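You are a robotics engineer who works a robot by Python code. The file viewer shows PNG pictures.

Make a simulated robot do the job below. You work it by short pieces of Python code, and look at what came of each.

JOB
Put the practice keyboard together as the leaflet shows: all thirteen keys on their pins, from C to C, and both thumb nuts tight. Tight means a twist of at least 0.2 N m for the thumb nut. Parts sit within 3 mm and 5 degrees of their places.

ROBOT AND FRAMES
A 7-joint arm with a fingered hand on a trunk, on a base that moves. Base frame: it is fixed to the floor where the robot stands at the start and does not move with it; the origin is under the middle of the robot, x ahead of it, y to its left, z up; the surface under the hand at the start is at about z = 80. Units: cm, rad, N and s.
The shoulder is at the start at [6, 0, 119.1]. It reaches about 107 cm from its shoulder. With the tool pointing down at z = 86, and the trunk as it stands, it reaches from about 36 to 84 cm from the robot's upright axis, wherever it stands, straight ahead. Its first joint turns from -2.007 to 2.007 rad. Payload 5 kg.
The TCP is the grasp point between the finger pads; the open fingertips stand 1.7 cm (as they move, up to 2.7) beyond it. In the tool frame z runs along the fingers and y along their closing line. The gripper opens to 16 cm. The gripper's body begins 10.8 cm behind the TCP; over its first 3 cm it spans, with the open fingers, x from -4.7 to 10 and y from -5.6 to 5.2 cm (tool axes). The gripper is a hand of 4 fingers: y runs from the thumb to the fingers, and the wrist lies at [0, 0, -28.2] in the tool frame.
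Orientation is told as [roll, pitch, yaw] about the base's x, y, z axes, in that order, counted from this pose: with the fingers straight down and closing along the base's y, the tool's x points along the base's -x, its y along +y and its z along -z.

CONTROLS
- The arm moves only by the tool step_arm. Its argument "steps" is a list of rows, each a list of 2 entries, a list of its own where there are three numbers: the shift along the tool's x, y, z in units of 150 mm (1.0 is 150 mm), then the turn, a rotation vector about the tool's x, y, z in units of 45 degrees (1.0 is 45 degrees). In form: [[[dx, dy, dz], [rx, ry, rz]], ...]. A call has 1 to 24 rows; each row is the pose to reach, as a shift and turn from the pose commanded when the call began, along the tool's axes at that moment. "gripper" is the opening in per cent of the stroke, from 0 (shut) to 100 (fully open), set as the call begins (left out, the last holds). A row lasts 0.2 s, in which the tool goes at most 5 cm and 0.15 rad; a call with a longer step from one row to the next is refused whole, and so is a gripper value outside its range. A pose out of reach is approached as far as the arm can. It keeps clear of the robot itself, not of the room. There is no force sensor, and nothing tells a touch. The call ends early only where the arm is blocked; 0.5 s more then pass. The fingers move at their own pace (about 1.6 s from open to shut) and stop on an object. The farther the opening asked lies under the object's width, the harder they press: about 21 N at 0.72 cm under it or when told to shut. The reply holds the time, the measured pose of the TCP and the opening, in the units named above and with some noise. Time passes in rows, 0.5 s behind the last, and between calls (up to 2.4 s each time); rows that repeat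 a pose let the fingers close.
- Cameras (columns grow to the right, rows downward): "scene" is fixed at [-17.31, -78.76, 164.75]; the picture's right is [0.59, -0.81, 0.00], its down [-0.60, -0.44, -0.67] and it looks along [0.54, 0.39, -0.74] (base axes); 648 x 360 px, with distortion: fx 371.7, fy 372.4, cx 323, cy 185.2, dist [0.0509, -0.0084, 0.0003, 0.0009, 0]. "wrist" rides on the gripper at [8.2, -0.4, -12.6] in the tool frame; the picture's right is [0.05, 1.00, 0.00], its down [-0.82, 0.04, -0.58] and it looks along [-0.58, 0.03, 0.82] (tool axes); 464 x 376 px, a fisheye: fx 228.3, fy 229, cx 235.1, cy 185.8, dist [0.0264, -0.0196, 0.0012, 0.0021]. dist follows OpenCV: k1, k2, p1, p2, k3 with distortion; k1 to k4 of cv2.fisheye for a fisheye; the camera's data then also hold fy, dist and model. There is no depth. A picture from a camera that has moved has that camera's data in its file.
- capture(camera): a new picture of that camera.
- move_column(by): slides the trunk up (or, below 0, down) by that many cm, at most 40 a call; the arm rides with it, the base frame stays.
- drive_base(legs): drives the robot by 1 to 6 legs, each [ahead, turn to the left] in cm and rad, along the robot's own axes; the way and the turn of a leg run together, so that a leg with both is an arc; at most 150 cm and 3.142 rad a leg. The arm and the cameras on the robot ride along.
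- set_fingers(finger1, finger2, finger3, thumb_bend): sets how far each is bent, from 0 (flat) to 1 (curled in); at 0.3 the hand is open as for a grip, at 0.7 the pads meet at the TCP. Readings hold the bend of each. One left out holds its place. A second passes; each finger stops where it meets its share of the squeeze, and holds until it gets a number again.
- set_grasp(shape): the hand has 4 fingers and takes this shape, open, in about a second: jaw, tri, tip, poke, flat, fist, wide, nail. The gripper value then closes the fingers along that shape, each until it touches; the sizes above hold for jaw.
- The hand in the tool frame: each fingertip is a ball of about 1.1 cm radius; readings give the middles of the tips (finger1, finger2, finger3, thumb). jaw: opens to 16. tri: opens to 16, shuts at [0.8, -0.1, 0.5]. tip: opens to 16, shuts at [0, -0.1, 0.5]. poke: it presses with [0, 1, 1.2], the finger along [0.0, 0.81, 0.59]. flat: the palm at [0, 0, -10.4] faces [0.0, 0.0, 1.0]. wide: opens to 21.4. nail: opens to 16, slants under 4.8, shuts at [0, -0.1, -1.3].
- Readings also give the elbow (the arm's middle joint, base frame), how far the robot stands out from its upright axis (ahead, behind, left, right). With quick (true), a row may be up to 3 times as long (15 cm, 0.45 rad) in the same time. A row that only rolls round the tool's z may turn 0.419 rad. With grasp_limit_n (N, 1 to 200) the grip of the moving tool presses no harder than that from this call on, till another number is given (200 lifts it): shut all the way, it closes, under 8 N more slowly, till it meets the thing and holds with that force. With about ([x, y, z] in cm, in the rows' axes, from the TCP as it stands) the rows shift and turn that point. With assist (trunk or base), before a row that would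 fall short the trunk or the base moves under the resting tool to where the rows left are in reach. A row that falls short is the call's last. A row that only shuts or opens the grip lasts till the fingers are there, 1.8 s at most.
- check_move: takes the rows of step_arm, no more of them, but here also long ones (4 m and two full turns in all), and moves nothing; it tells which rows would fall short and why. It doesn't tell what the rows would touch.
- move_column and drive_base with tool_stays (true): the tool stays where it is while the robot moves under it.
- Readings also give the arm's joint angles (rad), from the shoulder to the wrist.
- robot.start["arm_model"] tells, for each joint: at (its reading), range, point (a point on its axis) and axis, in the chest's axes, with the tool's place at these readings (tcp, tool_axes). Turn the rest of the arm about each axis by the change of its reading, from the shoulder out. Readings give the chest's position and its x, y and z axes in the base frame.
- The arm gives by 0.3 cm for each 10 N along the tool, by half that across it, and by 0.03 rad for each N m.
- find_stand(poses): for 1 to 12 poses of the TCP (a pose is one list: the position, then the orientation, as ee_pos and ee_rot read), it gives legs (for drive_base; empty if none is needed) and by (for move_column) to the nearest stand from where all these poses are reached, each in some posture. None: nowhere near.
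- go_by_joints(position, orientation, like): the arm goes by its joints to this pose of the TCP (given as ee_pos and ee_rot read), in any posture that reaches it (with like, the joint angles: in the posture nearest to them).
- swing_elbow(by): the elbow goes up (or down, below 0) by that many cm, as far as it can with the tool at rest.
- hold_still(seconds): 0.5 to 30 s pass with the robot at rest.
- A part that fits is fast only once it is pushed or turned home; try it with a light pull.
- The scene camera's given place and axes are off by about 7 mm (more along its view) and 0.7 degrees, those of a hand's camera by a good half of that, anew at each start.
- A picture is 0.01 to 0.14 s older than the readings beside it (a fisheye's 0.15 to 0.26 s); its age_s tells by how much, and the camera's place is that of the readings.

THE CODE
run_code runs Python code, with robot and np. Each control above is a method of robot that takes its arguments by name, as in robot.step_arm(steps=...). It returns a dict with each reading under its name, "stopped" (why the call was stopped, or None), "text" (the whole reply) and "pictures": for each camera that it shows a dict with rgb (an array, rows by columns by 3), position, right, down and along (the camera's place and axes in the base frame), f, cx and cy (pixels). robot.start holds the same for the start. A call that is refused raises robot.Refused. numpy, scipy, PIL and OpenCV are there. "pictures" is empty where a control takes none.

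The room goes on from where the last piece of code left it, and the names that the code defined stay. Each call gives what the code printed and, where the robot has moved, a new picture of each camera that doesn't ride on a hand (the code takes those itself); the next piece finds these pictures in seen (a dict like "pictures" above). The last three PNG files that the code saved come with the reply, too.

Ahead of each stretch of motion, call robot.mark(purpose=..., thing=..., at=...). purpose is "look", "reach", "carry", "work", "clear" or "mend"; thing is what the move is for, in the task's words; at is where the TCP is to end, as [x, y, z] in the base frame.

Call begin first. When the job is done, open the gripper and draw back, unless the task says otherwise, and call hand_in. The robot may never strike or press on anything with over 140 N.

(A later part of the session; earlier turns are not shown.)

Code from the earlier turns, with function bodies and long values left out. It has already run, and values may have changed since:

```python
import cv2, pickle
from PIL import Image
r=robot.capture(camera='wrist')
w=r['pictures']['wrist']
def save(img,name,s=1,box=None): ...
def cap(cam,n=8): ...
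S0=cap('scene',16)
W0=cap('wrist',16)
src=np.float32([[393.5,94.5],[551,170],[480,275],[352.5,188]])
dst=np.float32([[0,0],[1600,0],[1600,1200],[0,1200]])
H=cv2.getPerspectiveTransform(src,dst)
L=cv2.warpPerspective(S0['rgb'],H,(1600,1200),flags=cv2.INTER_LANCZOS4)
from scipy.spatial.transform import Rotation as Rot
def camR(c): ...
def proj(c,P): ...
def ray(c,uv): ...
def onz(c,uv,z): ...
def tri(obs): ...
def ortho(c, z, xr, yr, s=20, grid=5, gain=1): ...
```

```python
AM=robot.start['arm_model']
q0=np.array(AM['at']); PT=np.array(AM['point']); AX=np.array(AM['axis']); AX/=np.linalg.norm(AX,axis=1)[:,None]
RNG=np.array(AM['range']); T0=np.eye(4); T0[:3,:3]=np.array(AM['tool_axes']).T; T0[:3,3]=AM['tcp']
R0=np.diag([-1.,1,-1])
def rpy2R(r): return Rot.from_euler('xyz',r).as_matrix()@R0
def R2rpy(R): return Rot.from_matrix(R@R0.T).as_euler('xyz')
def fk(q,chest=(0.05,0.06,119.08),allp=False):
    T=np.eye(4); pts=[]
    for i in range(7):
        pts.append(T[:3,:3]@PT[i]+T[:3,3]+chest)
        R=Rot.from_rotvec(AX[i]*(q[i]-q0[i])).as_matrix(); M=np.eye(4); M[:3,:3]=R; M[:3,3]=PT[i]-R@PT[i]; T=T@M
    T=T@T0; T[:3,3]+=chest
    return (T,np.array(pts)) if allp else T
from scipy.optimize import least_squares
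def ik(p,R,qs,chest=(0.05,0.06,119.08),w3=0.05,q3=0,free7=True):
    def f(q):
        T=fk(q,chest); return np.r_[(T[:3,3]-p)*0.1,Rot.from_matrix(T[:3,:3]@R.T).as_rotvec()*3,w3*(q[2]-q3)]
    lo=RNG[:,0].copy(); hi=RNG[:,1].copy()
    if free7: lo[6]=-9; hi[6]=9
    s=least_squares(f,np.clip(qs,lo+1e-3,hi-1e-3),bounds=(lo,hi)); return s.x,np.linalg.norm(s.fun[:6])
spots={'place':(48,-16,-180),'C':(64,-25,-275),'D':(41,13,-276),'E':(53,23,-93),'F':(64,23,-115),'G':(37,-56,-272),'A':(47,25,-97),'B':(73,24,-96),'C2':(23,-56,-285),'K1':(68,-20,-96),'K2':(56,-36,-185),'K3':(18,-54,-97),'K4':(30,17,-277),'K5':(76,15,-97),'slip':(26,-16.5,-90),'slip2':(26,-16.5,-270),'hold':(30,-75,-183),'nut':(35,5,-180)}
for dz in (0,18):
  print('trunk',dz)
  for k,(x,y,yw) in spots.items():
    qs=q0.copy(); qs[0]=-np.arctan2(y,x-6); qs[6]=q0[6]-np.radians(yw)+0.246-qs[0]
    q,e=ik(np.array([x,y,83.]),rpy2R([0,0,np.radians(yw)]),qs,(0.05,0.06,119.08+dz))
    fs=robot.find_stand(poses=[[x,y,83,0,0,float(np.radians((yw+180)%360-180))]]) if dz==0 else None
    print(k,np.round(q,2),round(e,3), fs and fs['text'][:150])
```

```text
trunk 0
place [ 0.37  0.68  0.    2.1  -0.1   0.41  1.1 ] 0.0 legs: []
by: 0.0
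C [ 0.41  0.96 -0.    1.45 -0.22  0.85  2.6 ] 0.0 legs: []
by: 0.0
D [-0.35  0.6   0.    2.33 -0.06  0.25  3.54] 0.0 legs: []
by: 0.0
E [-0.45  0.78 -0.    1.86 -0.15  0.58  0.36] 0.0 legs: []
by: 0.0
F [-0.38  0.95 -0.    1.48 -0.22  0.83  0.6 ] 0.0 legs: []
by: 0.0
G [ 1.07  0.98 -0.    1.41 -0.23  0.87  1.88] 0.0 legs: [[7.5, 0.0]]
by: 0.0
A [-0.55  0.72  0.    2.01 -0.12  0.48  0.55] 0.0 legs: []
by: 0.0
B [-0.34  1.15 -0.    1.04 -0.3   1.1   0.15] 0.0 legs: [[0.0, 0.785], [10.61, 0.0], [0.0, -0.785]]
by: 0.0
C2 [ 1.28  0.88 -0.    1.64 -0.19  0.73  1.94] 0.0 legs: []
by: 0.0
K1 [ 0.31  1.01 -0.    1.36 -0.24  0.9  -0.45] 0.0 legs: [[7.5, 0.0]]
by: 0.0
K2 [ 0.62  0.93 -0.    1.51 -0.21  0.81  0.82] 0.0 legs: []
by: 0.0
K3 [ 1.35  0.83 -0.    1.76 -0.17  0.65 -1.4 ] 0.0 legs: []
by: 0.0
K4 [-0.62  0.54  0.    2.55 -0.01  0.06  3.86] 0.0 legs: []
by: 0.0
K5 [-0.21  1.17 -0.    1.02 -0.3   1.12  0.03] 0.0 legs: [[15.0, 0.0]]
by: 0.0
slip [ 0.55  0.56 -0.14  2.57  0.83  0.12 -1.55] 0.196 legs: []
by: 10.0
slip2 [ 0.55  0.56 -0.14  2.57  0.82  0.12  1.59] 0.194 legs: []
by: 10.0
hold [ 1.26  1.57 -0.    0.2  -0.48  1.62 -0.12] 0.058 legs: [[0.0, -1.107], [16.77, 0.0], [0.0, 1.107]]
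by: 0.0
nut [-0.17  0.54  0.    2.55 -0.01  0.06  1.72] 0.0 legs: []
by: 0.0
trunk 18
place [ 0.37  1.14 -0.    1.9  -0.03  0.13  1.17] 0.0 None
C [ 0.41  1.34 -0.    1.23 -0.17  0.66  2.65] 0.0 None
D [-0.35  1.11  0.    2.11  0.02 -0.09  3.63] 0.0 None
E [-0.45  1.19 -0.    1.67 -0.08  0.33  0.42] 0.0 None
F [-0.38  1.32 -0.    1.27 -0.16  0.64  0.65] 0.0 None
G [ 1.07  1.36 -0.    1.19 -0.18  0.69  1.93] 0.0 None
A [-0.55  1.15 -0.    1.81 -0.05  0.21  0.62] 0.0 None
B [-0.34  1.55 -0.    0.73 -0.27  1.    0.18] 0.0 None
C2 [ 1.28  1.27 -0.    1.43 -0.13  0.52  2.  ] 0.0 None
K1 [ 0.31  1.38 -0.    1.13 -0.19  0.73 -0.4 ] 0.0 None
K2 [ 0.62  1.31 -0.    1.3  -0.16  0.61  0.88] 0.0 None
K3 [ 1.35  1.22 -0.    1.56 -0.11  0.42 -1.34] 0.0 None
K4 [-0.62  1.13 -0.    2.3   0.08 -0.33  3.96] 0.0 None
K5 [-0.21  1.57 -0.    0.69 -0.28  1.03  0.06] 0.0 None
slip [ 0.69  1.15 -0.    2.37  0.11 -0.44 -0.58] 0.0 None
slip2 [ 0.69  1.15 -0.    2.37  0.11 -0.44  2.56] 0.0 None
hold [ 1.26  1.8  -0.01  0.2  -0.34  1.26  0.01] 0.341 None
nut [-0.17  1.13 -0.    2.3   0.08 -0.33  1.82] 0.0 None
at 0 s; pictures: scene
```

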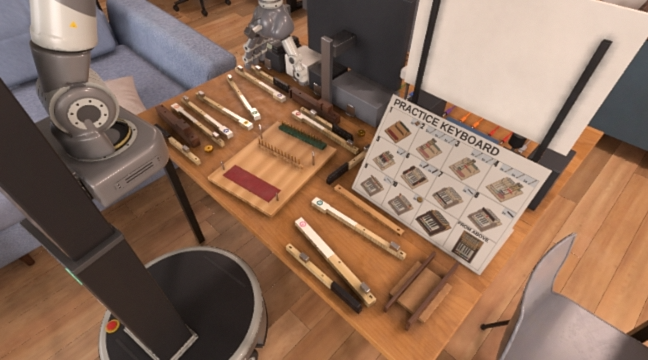

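```python
from scipy.spatial.transform import Slerp
ST={'r':robot.start}
cmdP=np.array([53.31,-11.6,107.62]); cmdR=rpy2R([0,0,0])
LOG=[]
def RY(yaw,pitch=0,roll=0): return rpy2R(np.radians([roll,pitch,yaw]))
def mkrows(way,v=4.5,w=0.14,ease=True,P0=None,Rs=None):
    Ps=[cmdP if P0 is None else P0]+[np.array(a,float) for a,b in way]
    Rl=[cmdR if Rs is None else Rs]
    for a,b in way: Rl.append(Rl[-1] if b is None else b)
    vs=v if np.ndim(v) else [v]*len(way)
    d=[max(np.linalg.norm(Ps[i+1]-Ps[i])/vs[i],Rot.from_matrix(Rl[i].T@Rl[i+1]).magnitude()/w,1e-6) for i in range(len(way))]
    s=np.r_[0,np.cumsum(d)]; tot=s[-1]
    if ease and tot>2.5:
        n=int(np.ceil(tot+1.0)); wt=np.ones(n); wt[0]=wt[-1]=0.5; t=np.cumsum(wt)/wt.sum()*tot
    else:
        n=max(1,int(np.ceil(tot-1e-6))); t=np.arange(1,n+1)/n*tot
    t=np.clip(t,0,tot)
    sl=Slerp(s,Rot.from_matrix(np.array(Rl))); Ps=np.array(Ps)
    return [(np.array([np.interp(x,s,Ps[:,k]) for k in range(3)]),sl(x).as_matrix()) for x in t]
def rel(poses):
    return [[list(map(float,cmdR.T@(p-cmdP)/15)),list(map(float,Rot.from_matrix(cmdR.T@R).as_rotvec()/(np.pi/4)))] for p,R in poses]
def show(r):
    print('t',r['time'],'pos',r['ee_pos'],'rot',np.round(np.degrees(r['ee_rot']),2),'open',r['opening'],'stop',r['stopped'],'| err',np.round(np.array(r['ee_pos'])-cmdP,2),np.round(np.degrees(Rot.from_matrix(rpy2R(r['ee_rot'])@cmdR.T).as_rotvec()),2),'q',r['joint angles'])
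def run(poses,quiet=False,**kw):
    global cmdP,cmdR
    r=None
    while poses:
        n=len(poses); k=n if n<=24 else int(np.ceil(n/np.ceil(n/24)))
        # keep each call's turn under 170 deg
        acc=0; Rp=cmdR
        for i in range(k):
            acc+=Rot.from_matrix(Rp.T@poses[i][1]).magnitude(); Rp=poses[i][1]
            if acc>3.05: k=i; break
        ch,poses=poses[:k],poses[k:]
        r=robot.step_arm(steps=rel(ch),**kw); kw.pop('gripper',None)
        cmdP,cmdR=ch[-1][0].copy(),ch[-1][1].copy(); ST['r']=r
        LOG.append((cmdP.copy(),cmdR.copy(),{a:b for a,b in r.items() if a!='pictures'}))
        if r['stopped']:
            print('STOPPED',r['text']); break
    if not quiet: show(r)
    return r
def go(way,v=4.5,w=0.14,ease=True,**kw): return run(mkrows(way,v,w,ease),**kw)
def chk(way):
    Ps=mkrows(way,v=12,w=0.4,ease=False)
    if len(Ps)>24: Ps=mkrows(way,v=25,w=0.8,ease=False)
    print(robot.check_move(steps=rel(Ps))['text'])
PICS={}
def look(name,n=10):
    p=cap('wrist',n); r=ST['r']; p['ee']=np.array(r['ee_pos']); p['eR']=rpy2R(r['ee_rot']); p['cP']=cmdP.copy(); p['cR']=cmdR.copy(); p['q']=np.array(r['joint angles']); p['tips']=np.array(r['fingertips'])
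    PICS[name]=p; return p
look('a0',16)
robot.mark(purpose='reach',thing='key C (low)',at=[64,-27,92])
r=go([((52,-14,101),RY(-90))])
print(r['text']); print(r['pictures'].keys())
p=look('a1',16); save(p['rgb'],'w.png',4)
```

```text
t 3.0 pos [51.81, -13.97, 101.06] rot [ -0.17   0.   -89.95] open 16.01 stop None | err [-0.19  0.03  0.06] [-0.    0.17  0.05] q [0.073, 0.368, -0.257, 1.99, -0.12, 0.935, -0.651]
time: 3.0
ee_pos: [51.81, -13.97, 101.06]
ee_rot: [-0.003, 0.0, -1.57]
opening: 16.01
shape: jaw
bend: [0.3, 0.3, 0.3, 0.3]
fingertips: [[3.06, 8.96, 0.68], [-0.04, 8.94, 0.59], [-3.02, 9.11, 0.53], [-0.02, -9.19, 0.45]]
joint angles: [0.073, 0.368, -0.257, 1.99, -0.12, 0.935, -0.651]
elbow: [23.45, -2.24, 153.79]
joints allow a turn about the tool's z of: [5.585, -2.967]
trunk travel left (down, up): [-80.0, 19.0]
robot x, y, heading: [0.01, 0.25, 0.002]
stands out: [62.2, 30.2, 34.5, 34.5]
chest position: [0.04, 0.06, 119.08]
chest axes: [[1.0, 0.0, 0.0], [0.0, 1.0, 0.0], [0.0, 0.0, 1.0]]
dict_keys([])
at 3 s; pictures: scene, w.png
```

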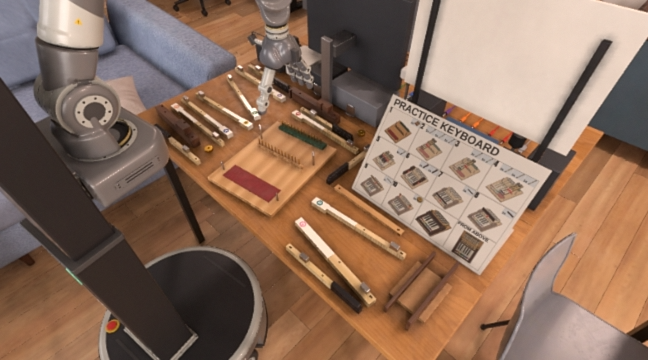

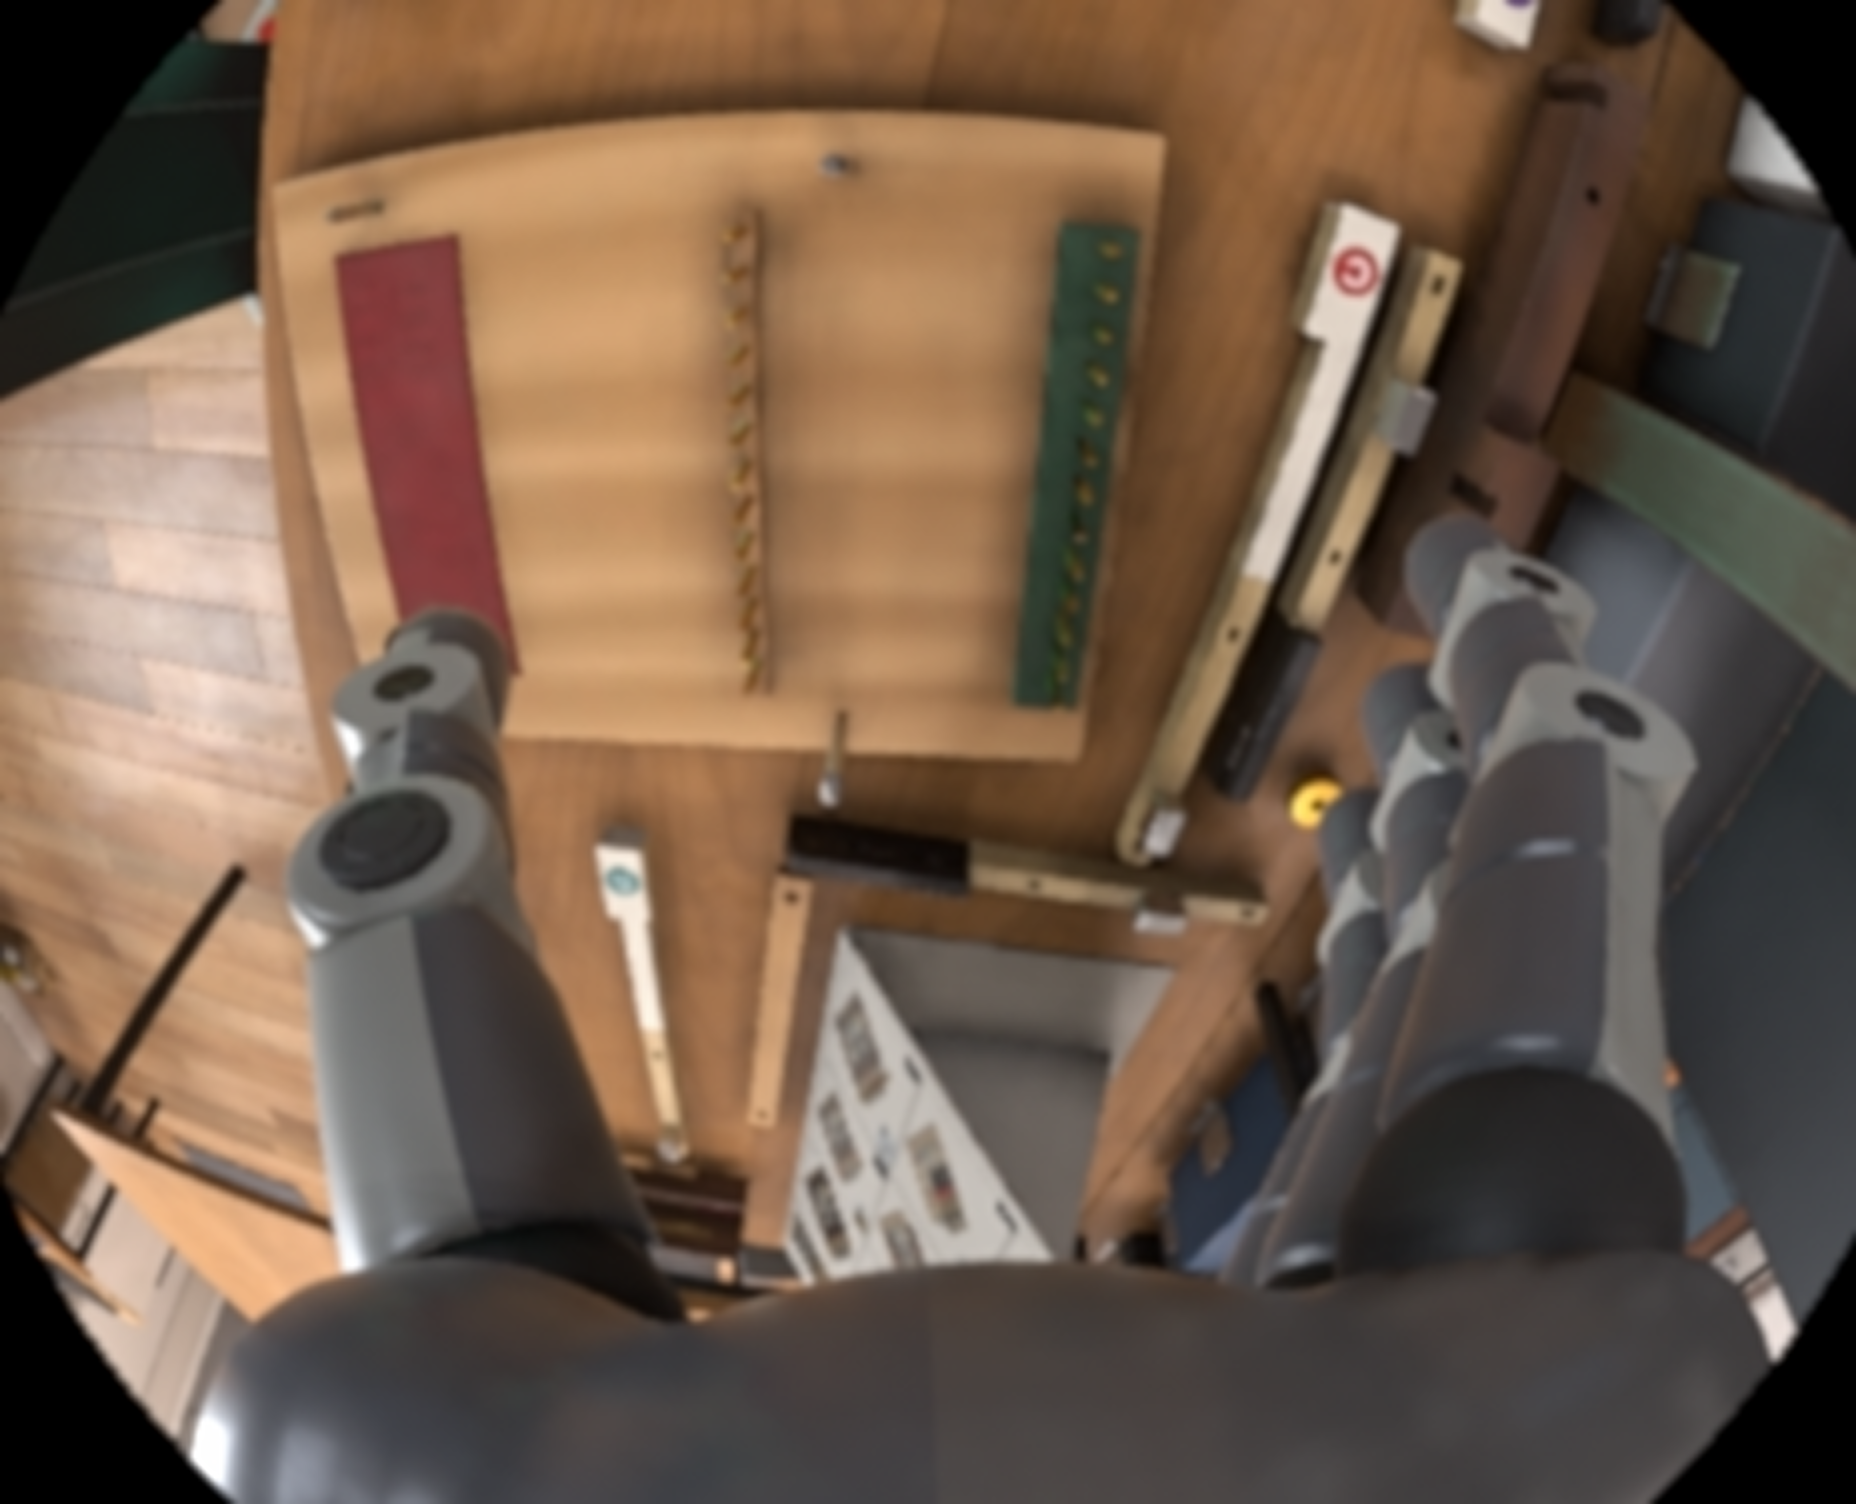

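```python
r=go([((54,-16.5,93),RY(-180))])
p=look('a2',24); save(p['rgb'],'w.png',4)
save(ortho(p,81.5,(22,66),(-38,4),30,grid=2),'o.png')
```

```text
t 5.9 pos [53.87, -16.44, 92.99] rot [ 6.0000e-02 -2.3000e-01 -1.7985e+02] open 16.01 stop None | err [-0.13  0.06 -0.01] [-0.06  0.23  0.15] q [-0.126, 0.623, -0.559, 1.937, 0.264, 0.838, 0.63]
at 6 s; pictures: scene, w.png, o.png
```

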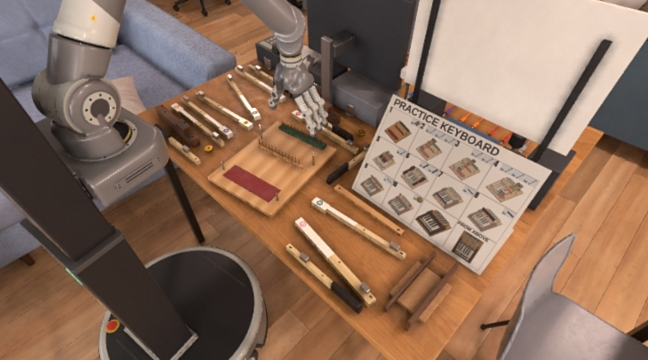

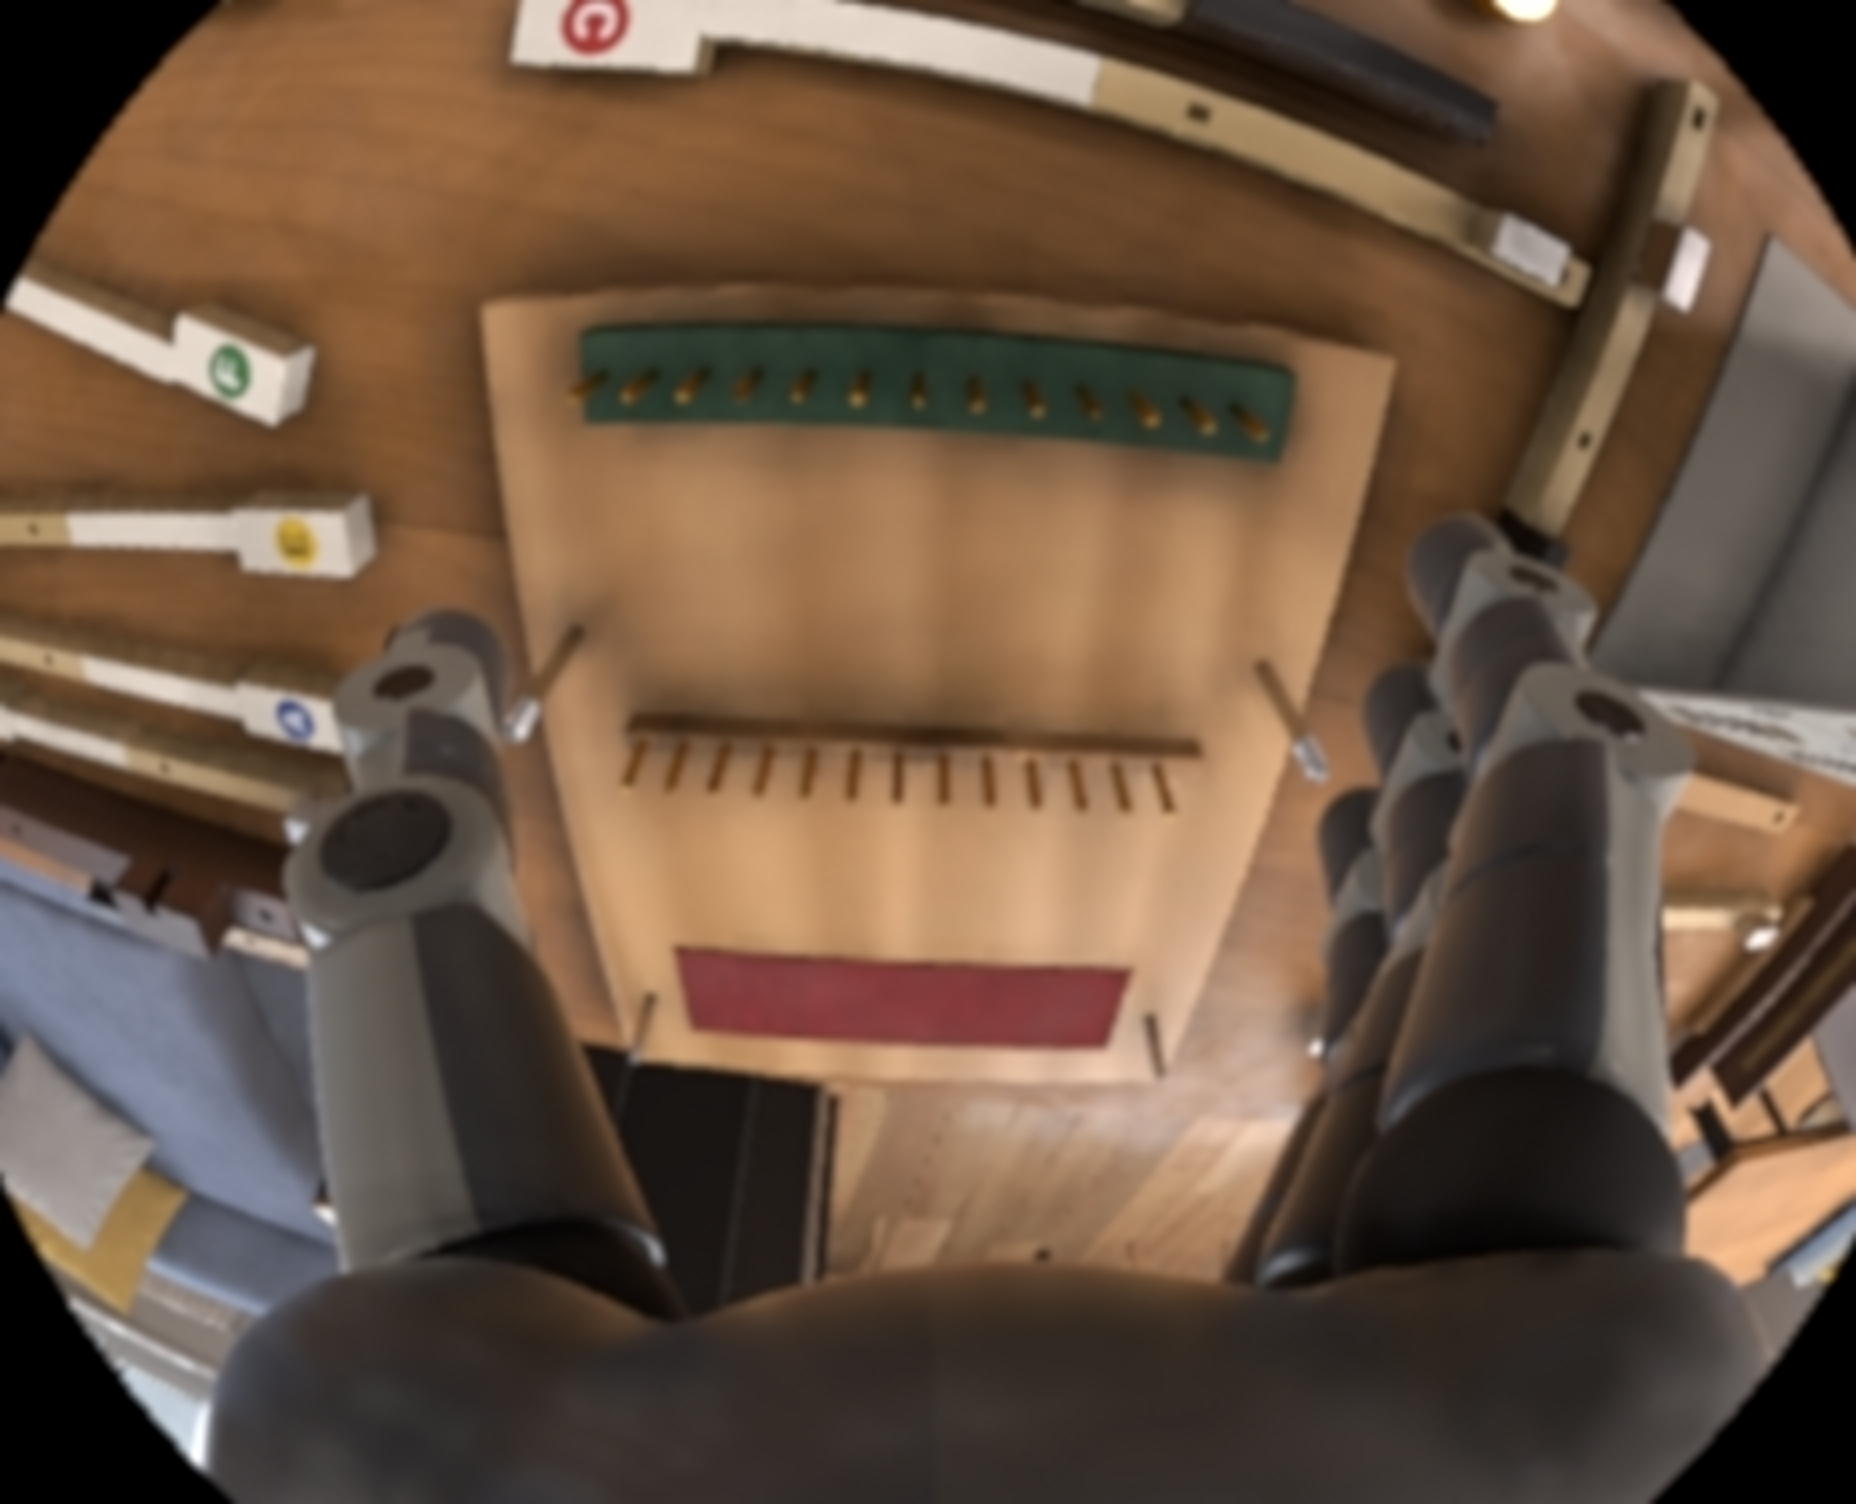

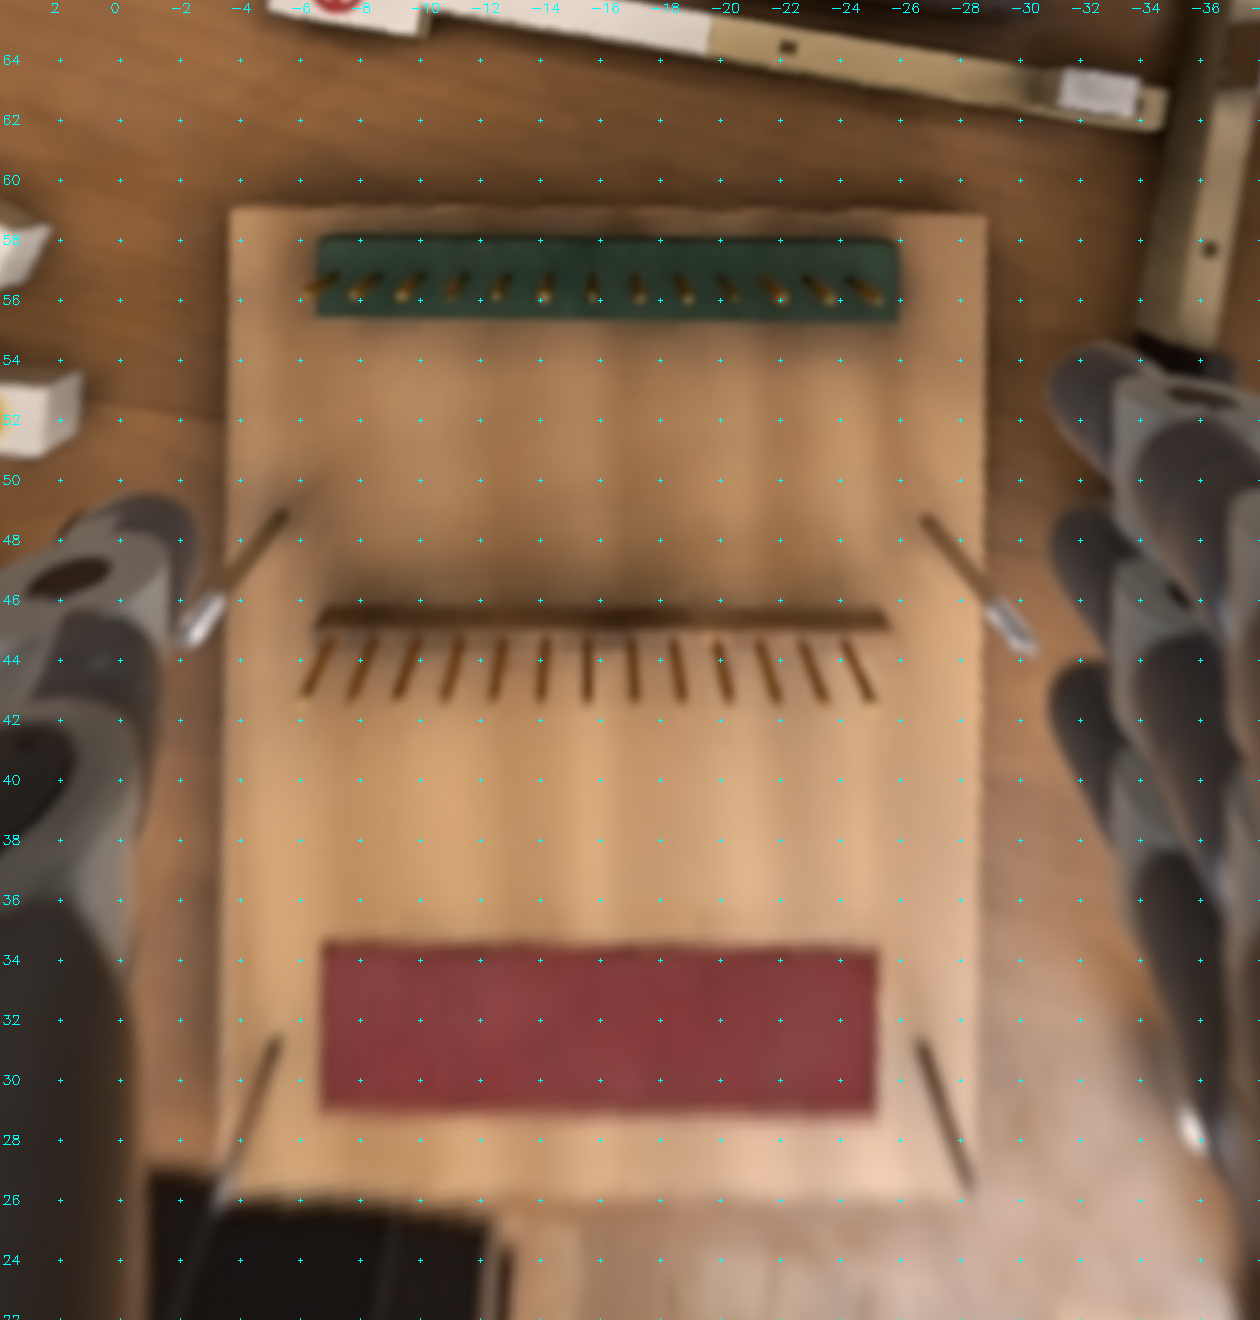

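```python
def px(X,Y,s=4,o=(0,0)): return np.array([(X+0.5)/s-0.5+o[0],(Y+0.5)/s-0.5+o[1]])
OBS={}
def add(v,d,s=4,o=(0,0)):
    for k,xy in d.items(): OBS.setdefault(k,{})[v]=px(*xy,s,o)
add('a2',dict(bBL=(482,305),bBR=(1395,358),rBL=(675,946),rBR=(1133,968),rFL=(694,1030),rFR=(1106,1048),sLb=(580,628),sRb=(1261,662),sLt=(517,734),sRt=(1318,772),dLb=(652,995),dRb=(1149,1016),dRt=(1162,1074),gFL=(586,422),gFR=(1278,463),gBL=(583,331),gBR=(1296,374),hC=(1198,113),hK2=(1584,441),oK2=(1698,119),tE=(296,544),tF=(229,371),tA=(295,720),hE=(34,528),hA=(48,659),hD=(165,767)))
add('a1',dict(bBL=(1164,134),bBR=(1081,760),bFL=(274,187),rBL=(457,235),rFL=(335,256),rBR=(521,673),sRb=(842,711),sRt=(828,798),sLt=(833,164),dLb=(383,207),dLt=(330,217),gFL=(1061,224),gBL=(1138,227),gFR=(1015,705),gBR=(1076,709),hC=(1233,635),hK1=(1335,556),oK1=(1437,285),tC=(1355,271),hK2=(1034,884),oK2=(1247,910),tG=(623,881),hR1=(791,896),hR2=(761,1115),hN1=(1318,804),hG=(656,1056),hW1f=(1592,195)))
add('a0',dict(bBL=(1119,502),bBR=(565,494),sRb=(583,271),sRt=(525,287),sLt=(1123,284),gFL=(1051,429),gFR=(620,428),hC=(711,601),hK1=(791,667),oK1=(1023,705),tC=(1024,645),hK2=(423,481),tG=(354,59),hG=(129,130),hR1=(355,240),hR2=(70,263),hN1=(564,708),hN2=(1388,13),tE=(1317,372),tF=(1318,500),tA=(1395,224),tB=(1250,738),hE=(1573,451),hA=(1636,346),hD=(1575,212),oD=(1365,107),tD=(1764,333),hW1b=(773,747),hW1f=(1112,806),hW2b=(1542,47),hW2f=(1791,232)))
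add('S',dict(bBL=(1031,498),bBR=(1446,694),bFL=(545,890),bFR=(985,1152),rBL=(737,803),rBR=(1057,984),rFL=(651,876),rFR=(973,1067),sLb=(922,618),sLt=(906,522),sRb=(1286,805),sRt=(1281,710),dLb=(658,836),dLt=(642,780),dRb=(1035,1053),dRt=(1025,995),tC=(1177,444),tE=(812,508),tF=(872,438),tA=(673,567),tB=(1047,317),tD=(326,396),tG=(1329,1069),hE=(620,387),hA=(501,431),hD=(493,528),hK2=(1570,772),hR1=(1467,968),hN2=(549,685),hN1=(1620,577),hW1f=(1191,303),hW2f=(246,432),hW2b=(435,608)),7,(130,50))
add('S',dict(hG=(753,637),hR2=(1027,638)),8,(270,150))
def samp(im,uv):
    uv=np.asarray(uv,np.float32); sh=uv.shape[:-1]
    from scipy.ndimage import map_coordinates
    u=uv.reshape(-1,2)
    if im.ndim==2: return map_coordinates(im,[u[:,1],u[:,0]],order=3,mode='nearest').reshape(sh)
    return np.stack([map_coordinates(im[...,k],[u[:,1],u[:,0]],order=3,mode='nearest') for k in range(3)],-1).reshape(sh+(3,))
def blob(p,uv,r=2.0):
    g=p['rgb'].mean(2); uv=np.array(uv,float)
    a=np.arange(-r,r+.01,0.25); U,V=np.meshgrid(a,a); m=U**2+V**2<=r*r
    for i in range(5):
        I=samp(g,np.stack([U+uv[0],V+uv[1]],-1)); lo=I[m].min(); hi=np.percentile(I[m],60)
        w=np.clip(hi-I,0,None)*m; uv=uv+np.array([(w*U).sum(),(w*V).sum()])/w.sum()
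    return uv
PICS['S']=S0
for k in OBS:
    if k[0] in 'ho':
        for v in OBS[k]:
            b=blob(PICS[v],OBS[k][v],1.75)
            if np.linalg.norm(b-OBS[k][v])<0.6: OBS[k][v]=b
            else: print('blob off',k,v,b-OBS[k][v])
# nominal mount
for v in ('a0','a1','a2'):
    p=PICS[v]; print(np.round(p['eR'].T@(p['position']-p['ee']),3),np.round(Rot.from_matrix(p['eR'].T@camR(p)).as_rotvec(),4))
Mt0=np.mean([PICS[v]['eR'].T@(PICS[v]['position']-PICS[v]['ee']) for v in ('a0','a1','a2')],0)
MR0=Rot.from_matrix([PICS[v]['eR'].T@camR(PICS[v]) for v in ('a0','a1','a2')]).mean().as_matrix()
def setpose(p,R,t):
    c=dict(p); c['position']=t; c['right'],c['down'],c['along']=R.T; return c
def rv(x): return Rot.from_rotvec(x).as_matrix()
def BA(views,OBS):
    names=[k for k in OBS if len([v for v in OBS[k] if v in views+['S']])>=2]
    X0=np.array([tri([(PICS[v],uv) for v,uv in OBS[k].items() if v in views+['S']])[0] for k in names])
    nv=len(views)
    def cams(x):
        C={}; Mt=Mt0+x[0:3]; MR=MR0@rv(x[3:6])
        C['S']=setpose(S0,camR(S0)@rv(x[9:12]),S0['position']+x[6:9])
        for i,v in enumerate(views):
            d=x[12+6*i:18+6*i]; p=PICS[v]; R=rv(d[3:])@p['eR']; t=p['ee']+d[:3]
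            C[v]=setpose(p,R@MR,t+R@Mt); C[v]['tP']=t; C[v]['tR']=R
        return C,Mt,MR
    idx={v:[i for i,k in enumerate(names) if v in OBS[k]] for v in views+['S']}
    uvs={v:np.array([OBS[names[i]][v] for i in idx[v]]) for v in idx}
    sg={v:np.array([0.2 if names[i][0] in 'ho' else (0.3 if names[i][0] in 'tbr' else 0.6) for i in idx[v]])[:,None] for v in idx}
    def f(x):
        C,_,_=cams(x); X=x[12+6*nv:].reshape(-1,3)
        res=[((proj(C[v],X[idx[v]])-uvs[v])/sg[v]).ravel() for v in idx]
        res+=[x[0:3]/0.3,x[3:6]/0.005,x[6:9]/0.7,x[9:12]/0.01,(x[12:12+6*nv].reshape(-1,6)/np.array([.05,.05,.05,.002,.002,.002])).ravel()]
        return np.concatenate(res)
    s=least_squares(f,np.r_[np.zeros(12+6*nv),X0.ravel()],loss='soft_l1',x_scale='jac')
    C,Mt,MR=cams(s.x); X=s.x[12+6*nv:].reshape(-1,3)
    cov=np.linalg.inv(s.jac.T@s.jac); sd=np.sqrt(np.diag(cov))
    print('mount',np.round(s.x[:3],3),np.round(np.degrees(s.x[3:6]),2),'sd',np.round(sd[:3],3),np.round(np.degrees(sd[3:6]),2)); print('scene',np.round(s.x[6:9],2),np.round(np.degrees(s.x[9:12]),2))
    for i,v in enumerate(views): print(v,np.round(s.x[12+6*i:15+6*i],3),np.round(np.degrees(s.x[15+6*i:18+6*i]),2))
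    for v in idx: print(v,'rms',np.sqrt(((proj(C[v],X[idx[v]])-uvs[v])**2).mean()))
    return C,Mt,MR,dict(zip(names,X))
C,Mt,MR,LM=BA(['a0','a1','a2'],OBS)
for k in LM: print(k,np.round(LM[k],2),len(OBS[k]))
```

```text
blob off hK2 S [-0.30984595 -0.66059407]
blob off oK2 a1 [ 0.41357715 -1.34297678]
blob off hE S [ 2.1100493  -2.13534288]
blob off hA S [-1.76355386  1.86910388]
blob off hD S [-2.87637807  2.9229442 ]
blob off hG a1 [ 2.43562921 -0.57524034]
blob off oD a0 [0.46761844 0.40460171]
[  8.11   -0.423 -12.52 ] [-0.4933 -0.4654  1.4674]
[  8.18   -0.21  -12.309] [-0.4918 -0.4675  1.4677]
[  8.231  -0.396 -12.533] [-0.4917 -0.4656  1.4684]
mount [ 0.12  -0.003  0.055] [ 0.02  0.16 -0.25] sd [0.069 0.072 0.292] [0.1  0.19 0.26]
scene [-0.82 -0.03  0.31] [0.   0.42 0.76]
a0 [-0.021 -0.024  0.011] [-0.06  0.04 -0.82]
a1 [ 0.071  0.002 -0.061] [ 0.01 -0.09  0.04]
a2 [-0.02   0.021  0.031] [0.02 0.05 0.47]
a0 rms 0.2197151665735848
a1 rms 0.2724110756396844
a2 rms 0.20669727084601733
S rms 0.23806969886877943
bBL [58.82 -3.39 80.87] 4
bBR [ 58.99 -29.05  80.94] 4
rBL [34.09 -7.01 81.14] 3
rBR [ 34.12 -25.77  81.06] 3
rFL [28.51 -7.09 81.21] 3
rFR [ 28.51 -25.77  81.09] 2
sLb [48.58 -5.44 81.05] 2
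sRb [ 48.6  -27.21  80.79] 4
sLt [48.46 -5.42 86.67] 4
sRt [ 48.52 -27.25  86.61] 4
dLb [30.73 -5.47 81.04] 3
dRb [ 30.69 -27.32  80.91] 2
dRt [ 30.96 -27.24  84.26] 2
gFL [55.49 -6.84 81.92] 3
gFR [ 55.61 -25.62  82.1 ] 3
gBL [58.05 -6.8  81.75] 2
gBR [ 58.18 -25.58  82.23] 2
hC [ 64.56 -22.26  81.  ] 3
hK2 [ 57.9  -36.75  80.91] 4
oK2 [ 69.44 -38.32  81.1 ] 2
tE [51.67  4.91 81.13] 3
tF [57.82  6.37 81.01] 3
tA [44.39  7.53 81.07] 3
hE [53.13 20.17 81.14] 3
hA [46.88 22.62 81.15] 3
hD [41.34 17.03 81.08] 3
bFL [25.43 -3.71 80.92] 2
dLt [30.71 -5.49 84.45] 2
hK1 [ 68.42 -18.55  80.57] 2
oK1 [69.72 -6.79 81.35] 2
tC [66.34 -7.02 81.19] 3
tG [ 37.04 -38.    81.01] 3
hR1 [ 45.68 -39.19  80.15] 3
hR2 [ 42.35 -60.86  80.11] 3
hN1 [ 71.3  -31.32  80.66] 3
hG [ 36.34 -53.45  80.96] 3
hW1f [74.76 -1.66 83.01] 3
hN2 [34.87  6.19 80.83] 2
tB [71.22  5.7  81.26] 2
tD [43.6  32.16 81.19] 2
hW2b [34.44 13.01 82.54] 2
hW2f [37.86 30.65 82.98] 2
at 6 s; pictures: none, as the robot has not moved
```

```python
def crop(p,box,s=10,gain=1.0,gamma=1.0):
    im=p['rgb'][box[1]:box[3],box[0]:box[2]].astype(np.float32)
    im=255*(np.clip(im*gain,0,255)/255)**gamma
    return np.clip(cv2.resize(im,None,fx=s,fy=s,interpolation=cv2.INTER_CUBIC),0,255).astype(np.uint8).copy()
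def draw(im,uv,box,s,col=(0,255,255),line=True):
    q=np.round(((np.asarray(uv)-box[:2]+0.5)*s-0.5)*16).astype(np.int32).reshape(-1,2)
    if line: cv2.polylines(im,[q],False,col,1,cv2.LINE_AA,4)
    else:
        for a in q: cv2.circle(im,tuple(map(int,a)),32,col,-1,cv2.LINE_AA,4)
def ballring(c,P,r=1.1):
    d=P-c['position']; D=np.linalg.norm(d); d/=D; a=np.cross(d,[1,0,0.1]); a/=np.linalg.norm(a); b=np.cross(d,a)
    t=np.linspace(0,2*np.pi,60); al=np.arcsin(r/D)
    return proj(c,c['position']+d*np.cos(al)+np.sin(al)*(np.outer(np.cos(t),a)+np.outer(np.sin(t),b)))
tips=np.mean([PICS[v]['tips'] for v in ('a0','a1','a2')],0); print(tips)
ct=setpose(PICS['a2'],MR,Mt)
box=np.array([60,110,440,260]); im=crop(PICS['a1'],box,5,1.3,0.8)
for t in tips: draw(im,ballring(ct,t),box,5)
save(im,'t.png')
save(crop(PICS['a2'],(110,60,360,220),7,1.2,0.9),'p.png')
save(crop(PICS['a2'],(250,0,440,150),9,1.2,0.9),'k.png')
```

```text
[[ 3.03666667  8.98666667  0.68666667]
 [-0.01666667  8.95333333  0.61      ]
 [-3.00666667  9.09666667  0.58666667]
 [-0.02       -9.19        0.45      ]]
at 6 s; pictures: t.png, p.png, k.png
```

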